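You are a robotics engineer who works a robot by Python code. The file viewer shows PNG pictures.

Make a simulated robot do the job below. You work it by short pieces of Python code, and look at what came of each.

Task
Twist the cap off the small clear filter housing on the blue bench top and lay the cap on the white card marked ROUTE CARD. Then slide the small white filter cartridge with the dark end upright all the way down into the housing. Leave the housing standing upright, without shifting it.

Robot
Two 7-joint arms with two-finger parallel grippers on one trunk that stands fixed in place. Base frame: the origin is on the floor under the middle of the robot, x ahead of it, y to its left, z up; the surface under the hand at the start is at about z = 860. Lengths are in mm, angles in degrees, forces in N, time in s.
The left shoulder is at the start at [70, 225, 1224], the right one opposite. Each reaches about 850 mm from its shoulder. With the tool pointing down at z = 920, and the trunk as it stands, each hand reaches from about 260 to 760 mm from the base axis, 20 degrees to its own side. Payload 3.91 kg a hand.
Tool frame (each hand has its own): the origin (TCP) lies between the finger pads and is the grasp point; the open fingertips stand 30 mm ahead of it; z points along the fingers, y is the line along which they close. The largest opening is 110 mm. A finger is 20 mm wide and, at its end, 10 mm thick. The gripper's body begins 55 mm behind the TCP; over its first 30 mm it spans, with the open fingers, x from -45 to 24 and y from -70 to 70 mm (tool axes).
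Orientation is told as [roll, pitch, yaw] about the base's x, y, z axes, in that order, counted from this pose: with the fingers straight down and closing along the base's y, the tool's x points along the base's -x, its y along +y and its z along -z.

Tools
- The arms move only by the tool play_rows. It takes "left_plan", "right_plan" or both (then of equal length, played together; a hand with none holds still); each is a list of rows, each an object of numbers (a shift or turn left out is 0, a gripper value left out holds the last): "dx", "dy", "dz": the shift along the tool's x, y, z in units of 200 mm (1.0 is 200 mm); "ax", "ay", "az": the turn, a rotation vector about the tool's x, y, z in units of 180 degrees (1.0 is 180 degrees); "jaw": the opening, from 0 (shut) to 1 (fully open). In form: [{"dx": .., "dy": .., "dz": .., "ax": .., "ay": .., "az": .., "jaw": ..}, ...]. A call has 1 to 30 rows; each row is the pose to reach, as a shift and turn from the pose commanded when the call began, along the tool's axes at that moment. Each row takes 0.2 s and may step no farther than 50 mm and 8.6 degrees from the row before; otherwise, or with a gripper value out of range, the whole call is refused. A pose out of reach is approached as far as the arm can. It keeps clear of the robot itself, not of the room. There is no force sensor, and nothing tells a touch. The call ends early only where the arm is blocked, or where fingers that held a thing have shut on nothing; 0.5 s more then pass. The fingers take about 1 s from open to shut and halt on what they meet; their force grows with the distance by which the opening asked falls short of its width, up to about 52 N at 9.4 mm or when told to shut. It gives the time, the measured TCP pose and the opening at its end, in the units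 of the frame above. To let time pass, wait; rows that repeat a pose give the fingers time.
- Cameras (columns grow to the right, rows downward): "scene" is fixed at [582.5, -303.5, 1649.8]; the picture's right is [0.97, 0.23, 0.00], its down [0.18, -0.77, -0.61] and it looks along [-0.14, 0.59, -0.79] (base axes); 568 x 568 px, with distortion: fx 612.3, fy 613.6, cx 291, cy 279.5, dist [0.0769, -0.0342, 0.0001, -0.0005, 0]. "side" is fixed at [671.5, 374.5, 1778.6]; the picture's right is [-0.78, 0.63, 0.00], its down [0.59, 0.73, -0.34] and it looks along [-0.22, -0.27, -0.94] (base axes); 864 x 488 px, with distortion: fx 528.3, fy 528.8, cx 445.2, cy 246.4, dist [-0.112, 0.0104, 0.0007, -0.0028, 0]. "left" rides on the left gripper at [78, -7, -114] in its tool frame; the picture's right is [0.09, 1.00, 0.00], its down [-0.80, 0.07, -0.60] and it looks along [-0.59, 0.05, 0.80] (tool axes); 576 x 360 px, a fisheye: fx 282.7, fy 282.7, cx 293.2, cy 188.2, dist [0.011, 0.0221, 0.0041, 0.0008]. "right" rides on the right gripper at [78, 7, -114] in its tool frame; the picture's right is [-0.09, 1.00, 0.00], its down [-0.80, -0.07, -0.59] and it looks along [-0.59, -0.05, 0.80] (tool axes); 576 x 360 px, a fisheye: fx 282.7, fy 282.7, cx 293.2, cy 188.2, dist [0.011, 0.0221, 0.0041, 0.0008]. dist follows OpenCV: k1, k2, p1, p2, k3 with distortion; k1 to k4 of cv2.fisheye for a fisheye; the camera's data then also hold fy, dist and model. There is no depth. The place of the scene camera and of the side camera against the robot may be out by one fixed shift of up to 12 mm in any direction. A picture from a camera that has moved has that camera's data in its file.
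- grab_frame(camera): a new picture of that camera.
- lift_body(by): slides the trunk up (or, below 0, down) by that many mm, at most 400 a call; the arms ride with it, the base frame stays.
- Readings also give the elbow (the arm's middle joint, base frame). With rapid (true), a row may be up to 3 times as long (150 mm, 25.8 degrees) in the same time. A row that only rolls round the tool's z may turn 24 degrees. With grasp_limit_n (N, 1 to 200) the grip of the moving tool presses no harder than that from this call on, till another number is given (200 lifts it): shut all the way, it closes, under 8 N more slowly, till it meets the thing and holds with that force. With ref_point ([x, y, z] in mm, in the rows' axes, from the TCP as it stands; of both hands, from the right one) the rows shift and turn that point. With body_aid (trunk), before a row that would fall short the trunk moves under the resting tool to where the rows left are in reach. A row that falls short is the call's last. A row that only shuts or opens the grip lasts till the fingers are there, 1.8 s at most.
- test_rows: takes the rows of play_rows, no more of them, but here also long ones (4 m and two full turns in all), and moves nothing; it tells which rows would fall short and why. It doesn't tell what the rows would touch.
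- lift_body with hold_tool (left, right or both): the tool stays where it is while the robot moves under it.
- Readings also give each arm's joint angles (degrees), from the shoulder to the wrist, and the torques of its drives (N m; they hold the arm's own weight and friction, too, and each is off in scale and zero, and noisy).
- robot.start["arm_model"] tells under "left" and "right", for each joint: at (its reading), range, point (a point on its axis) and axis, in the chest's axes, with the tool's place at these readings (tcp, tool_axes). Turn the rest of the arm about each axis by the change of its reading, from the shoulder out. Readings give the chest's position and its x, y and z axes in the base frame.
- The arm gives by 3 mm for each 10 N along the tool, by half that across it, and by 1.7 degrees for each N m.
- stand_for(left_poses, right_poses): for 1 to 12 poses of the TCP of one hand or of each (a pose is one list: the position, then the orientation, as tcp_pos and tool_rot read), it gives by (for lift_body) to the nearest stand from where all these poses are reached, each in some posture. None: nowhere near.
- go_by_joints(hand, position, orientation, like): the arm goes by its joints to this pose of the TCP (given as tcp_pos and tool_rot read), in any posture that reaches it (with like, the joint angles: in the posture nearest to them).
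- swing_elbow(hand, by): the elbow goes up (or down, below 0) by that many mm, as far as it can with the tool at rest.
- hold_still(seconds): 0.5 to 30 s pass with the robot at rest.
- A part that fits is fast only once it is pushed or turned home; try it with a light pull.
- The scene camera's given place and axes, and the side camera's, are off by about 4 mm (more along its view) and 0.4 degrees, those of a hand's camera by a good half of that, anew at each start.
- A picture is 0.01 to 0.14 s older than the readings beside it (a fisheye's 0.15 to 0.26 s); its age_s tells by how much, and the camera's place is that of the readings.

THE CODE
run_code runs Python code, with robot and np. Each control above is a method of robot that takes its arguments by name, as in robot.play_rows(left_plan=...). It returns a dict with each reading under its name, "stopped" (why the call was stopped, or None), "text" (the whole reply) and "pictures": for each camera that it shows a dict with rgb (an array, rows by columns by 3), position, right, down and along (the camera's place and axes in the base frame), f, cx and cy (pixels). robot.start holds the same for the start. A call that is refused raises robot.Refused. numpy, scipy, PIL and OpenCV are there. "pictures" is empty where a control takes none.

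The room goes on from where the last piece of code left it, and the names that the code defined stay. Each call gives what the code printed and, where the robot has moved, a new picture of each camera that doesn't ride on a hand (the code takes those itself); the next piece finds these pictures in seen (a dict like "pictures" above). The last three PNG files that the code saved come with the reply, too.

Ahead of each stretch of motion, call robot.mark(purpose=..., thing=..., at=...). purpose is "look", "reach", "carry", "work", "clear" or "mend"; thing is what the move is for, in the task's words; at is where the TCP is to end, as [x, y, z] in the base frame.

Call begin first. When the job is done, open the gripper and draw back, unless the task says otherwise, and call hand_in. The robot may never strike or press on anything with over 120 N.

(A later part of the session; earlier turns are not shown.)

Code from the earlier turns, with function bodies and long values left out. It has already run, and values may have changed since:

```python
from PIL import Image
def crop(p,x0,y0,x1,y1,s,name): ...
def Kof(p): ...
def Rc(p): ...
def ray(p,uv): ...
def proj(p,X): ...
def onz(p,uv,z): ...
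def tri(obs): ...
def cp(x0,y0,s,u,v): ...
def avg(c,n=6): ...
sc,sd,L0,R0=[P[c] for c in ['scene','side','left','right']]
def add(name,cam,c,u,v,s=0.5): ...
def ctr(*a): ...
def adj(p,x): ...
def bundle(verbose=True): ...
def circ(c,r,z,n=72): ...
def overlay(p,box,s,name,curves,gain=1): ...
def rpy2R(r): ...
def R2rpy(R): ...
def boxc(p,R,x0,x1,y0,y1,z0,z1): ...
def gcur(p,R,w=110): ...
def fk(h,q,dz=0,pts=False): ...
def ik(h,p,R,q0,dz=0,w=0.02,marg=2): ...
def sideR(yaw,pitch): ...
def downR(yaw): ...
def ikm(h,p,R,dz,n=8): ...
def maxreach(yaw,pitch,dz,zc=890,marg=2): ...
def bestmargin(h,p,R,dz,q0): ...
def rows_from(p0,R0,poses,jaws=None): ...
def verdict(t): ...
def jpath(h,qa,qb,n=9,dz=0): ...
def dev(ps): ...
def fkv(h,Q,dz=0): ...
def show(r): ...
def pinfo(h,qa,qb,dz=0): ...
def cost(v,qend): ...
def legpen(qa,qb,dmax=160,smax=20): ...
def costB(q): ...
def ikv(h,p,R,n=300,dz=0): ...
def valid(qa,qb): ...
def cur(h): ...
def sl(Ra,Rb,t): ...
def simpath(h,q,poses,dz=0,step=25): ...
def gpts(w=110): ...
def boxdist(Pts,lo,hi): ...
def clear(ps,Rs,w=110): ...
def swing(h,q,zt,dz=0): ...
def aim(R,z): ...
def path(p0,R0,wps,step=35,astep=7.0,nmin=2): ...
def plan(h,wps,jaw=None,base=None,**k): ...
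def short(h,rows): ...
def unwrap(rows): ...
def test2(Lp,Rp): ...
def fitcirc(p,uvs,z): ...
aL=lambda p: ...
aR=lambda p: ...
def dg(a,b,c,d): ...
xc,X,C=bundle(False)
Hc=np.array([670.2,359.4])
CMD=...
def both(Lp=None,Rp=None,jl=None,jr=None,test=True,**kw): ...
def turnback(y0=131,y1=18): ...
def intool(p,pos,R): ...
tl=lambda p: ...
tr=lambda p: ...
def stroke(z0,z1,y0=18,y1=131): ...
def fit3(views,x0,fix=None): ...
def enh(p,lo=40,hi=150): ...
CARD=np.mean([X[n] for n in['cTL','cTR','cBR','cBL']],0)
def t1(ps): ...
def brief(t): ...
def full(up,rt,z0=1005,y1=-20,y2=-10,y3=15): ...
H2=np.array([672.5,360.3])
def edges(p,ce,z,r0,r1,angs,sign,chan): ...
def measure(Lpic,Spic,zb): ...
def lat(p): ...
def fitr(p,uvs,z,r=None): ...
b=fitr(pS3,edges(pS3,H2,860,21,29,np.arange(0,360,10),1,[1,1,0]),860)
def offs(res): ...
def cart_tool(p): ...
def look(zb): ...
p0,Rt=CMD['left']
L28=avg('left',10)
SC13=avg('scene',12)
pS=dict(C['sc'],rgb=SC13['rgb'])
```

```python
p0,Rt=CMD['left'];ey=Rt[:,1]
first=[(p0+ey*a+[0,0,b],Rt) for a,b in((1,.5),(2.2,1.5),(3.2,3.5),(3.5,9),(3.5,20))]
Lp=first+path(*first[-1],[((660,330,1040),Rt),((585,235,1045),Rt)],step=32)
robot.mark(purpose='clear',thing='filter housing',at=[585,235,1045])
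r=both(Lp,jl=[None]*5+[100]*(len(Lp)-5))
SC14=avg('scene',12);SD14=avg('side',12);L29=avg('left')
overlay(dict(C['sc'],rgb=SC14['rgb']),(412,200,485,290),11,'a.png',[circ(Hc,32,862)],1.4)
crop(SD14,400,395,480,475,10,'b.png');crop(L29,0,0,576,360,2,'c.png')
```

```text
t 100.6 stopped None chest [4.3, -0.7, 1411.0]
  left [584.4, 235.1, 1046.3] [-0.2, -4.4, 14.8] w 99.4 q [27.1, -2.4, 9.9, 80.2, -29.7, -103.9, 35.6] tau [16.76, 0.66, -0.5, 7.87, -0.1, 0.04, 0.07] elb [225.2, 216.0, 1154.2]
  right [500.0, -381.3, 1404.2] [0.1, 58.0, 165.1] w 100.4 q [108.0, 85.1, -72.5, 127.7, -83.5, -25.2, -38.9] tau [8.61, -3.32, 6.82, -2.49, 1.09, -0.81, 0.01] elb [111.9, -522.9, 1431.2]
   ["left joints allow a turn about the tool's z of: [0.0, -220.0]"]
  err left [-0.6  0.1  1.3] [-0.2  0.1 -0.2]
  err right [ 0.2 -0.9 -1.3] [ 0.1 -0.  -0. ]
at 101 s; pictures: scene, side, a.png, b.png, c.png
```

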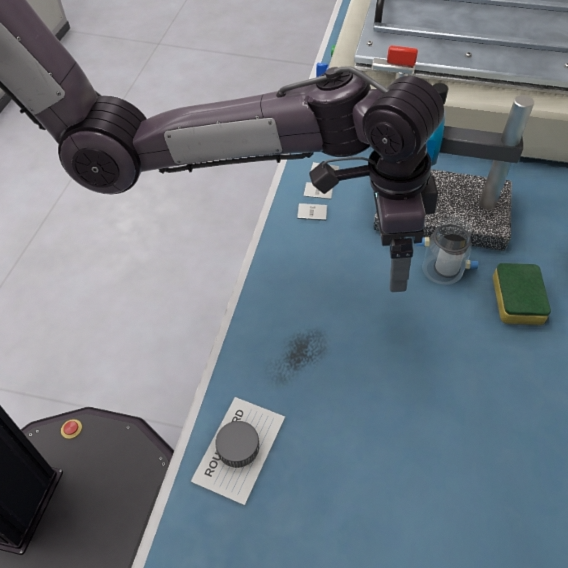

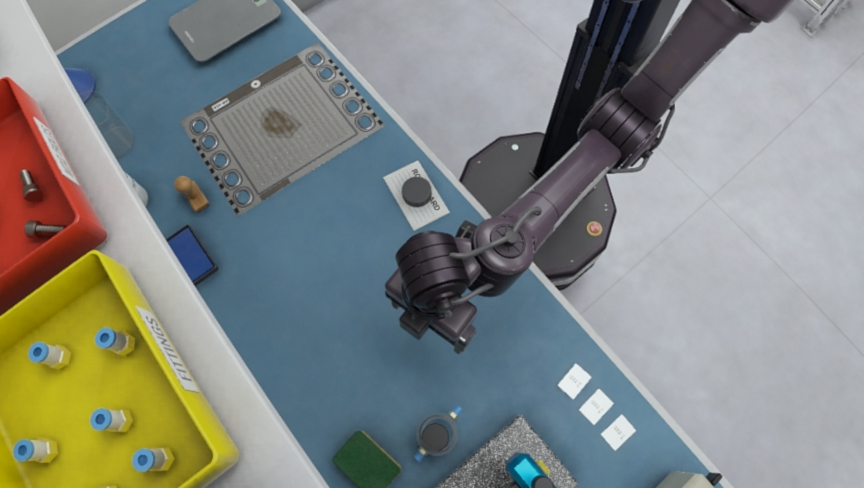

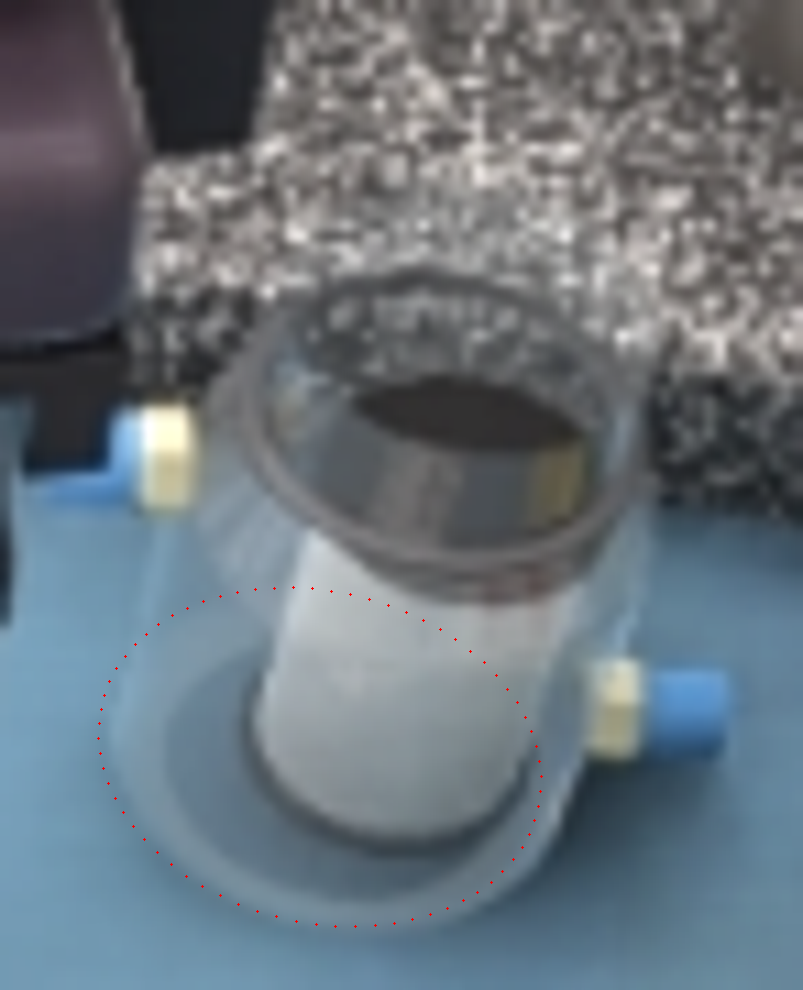

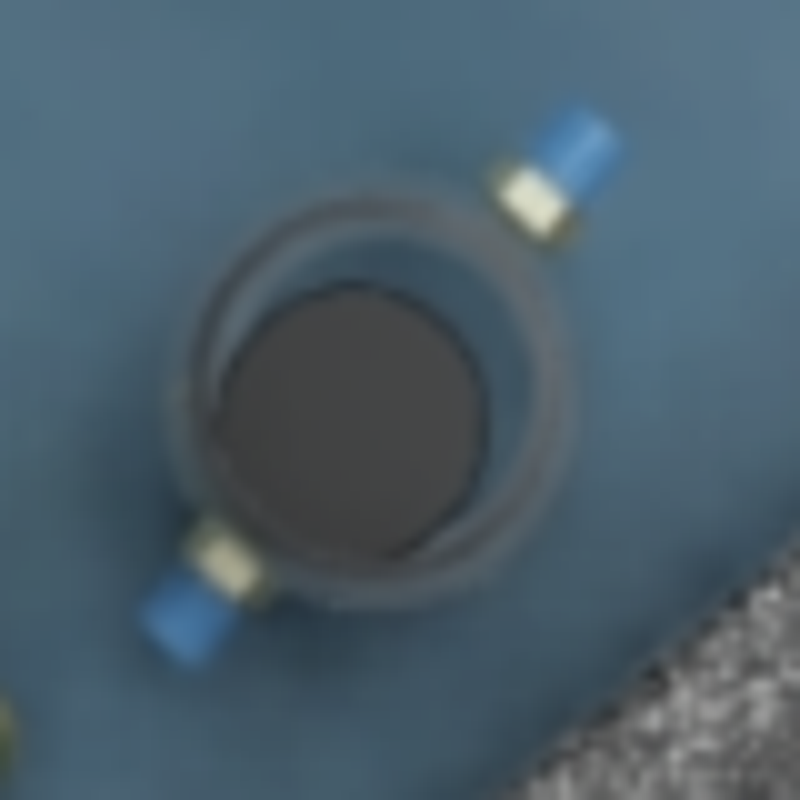

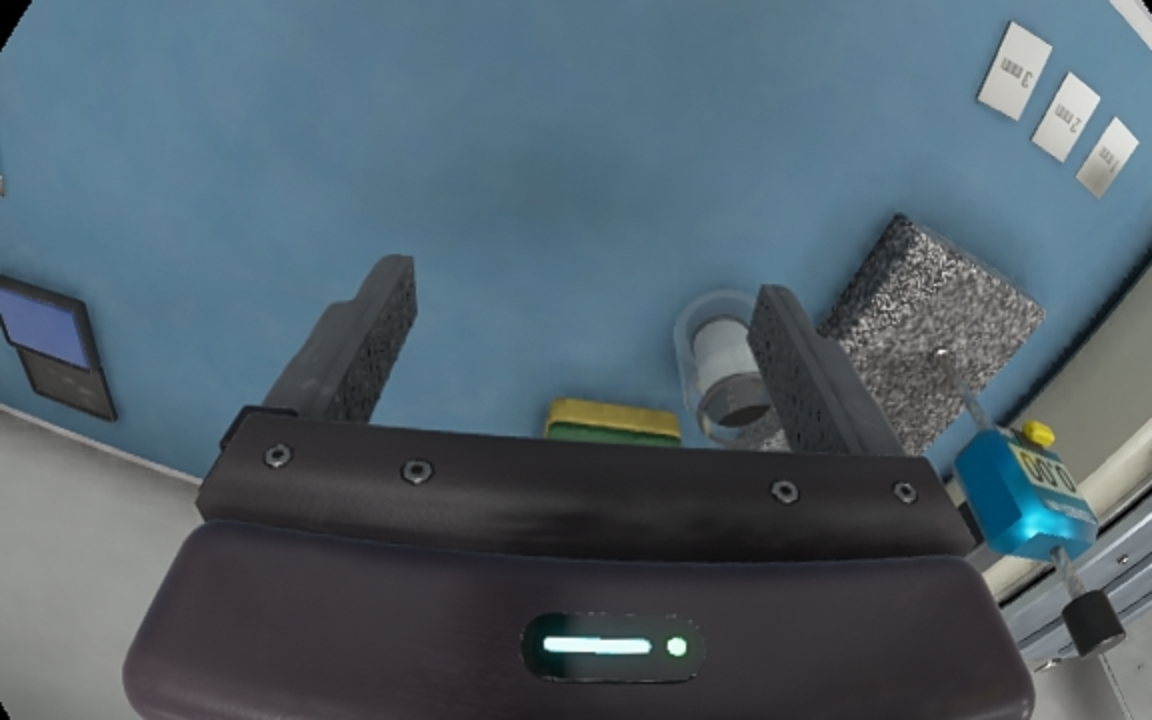

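```python
pS=dict(C['sc'],rgb=SC14['rgb']);pD=dict(C['sd'],rgb=SD14['rgb'])
top=tri([(pS,cp(412,200,11,460,486)),(pD,cp(400,395,10,352,426))]);print('cartridge top',top)
for z in [863,865,867]: print('lower white edge at z',z,fitr(pS,edges(pS,top[0][:2],z,15.5,23,np.arange(185,335,8),-1,[1,1,0]),z))
print('housing base',fitr(pS,edges(pS,H2,860,22,28,np.arange(150,290,8),1,[1,1,0]),860,24.4),'before insertion',b[0],'start',fitr(dict(C['sc']),edges(C['sc'],Hc,860,21,29,np.arange(0,360,10),1,[1,1,0]),860))
print('cap',tri([(pS,(237.5,441.5)),(pD,(416.5,190.5))]),'card',CARD)
d=np.abs(SD14['rgb'].astype(float)/SD14['rgb'][100:300,220:380].mean()-sd['rgb']/sd['rgb'][100:300,220:380].mean()).mean(2)
Image.fromarray(np.clip(d*500,0,255).astype(np.uint8)).save('a.png')
```

```text
cartridge top (array([678.8, 362.1, 920.8]), [0.4, 0.4])
lower white edge at z 863 (array([679.6, 364.5,  19. ]), np.float64(0.1))
lower white edge at z 865 (array([679.3, 362.9,  19. ]), np.float64(0.12))
lower white edge at z 867 (array([679. , 361.2,  19. ]), np.float64(0.11))
housing base (array([672.6, 358.6,  25. ]), np.float64(0.15)) before insertion [672.5 358.7  24.4] start (array([670.2, 357.6,  24.4]), np.float64(0.15))
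cap (array([433. ,  -2.8, 873.9]), [0.0, 0.0]) card [434.3  -3.5 858.9]
at 101 s; pictures: a.png
```

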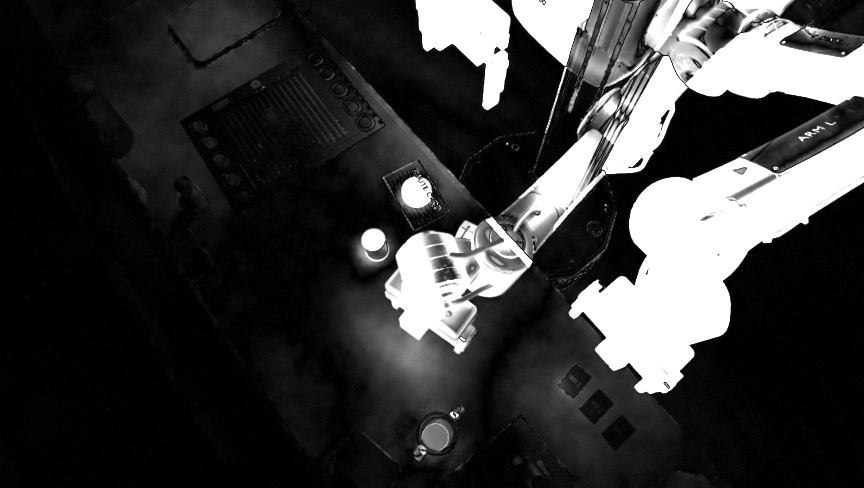

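Request:
hand_in()

```text
Handed in.
```

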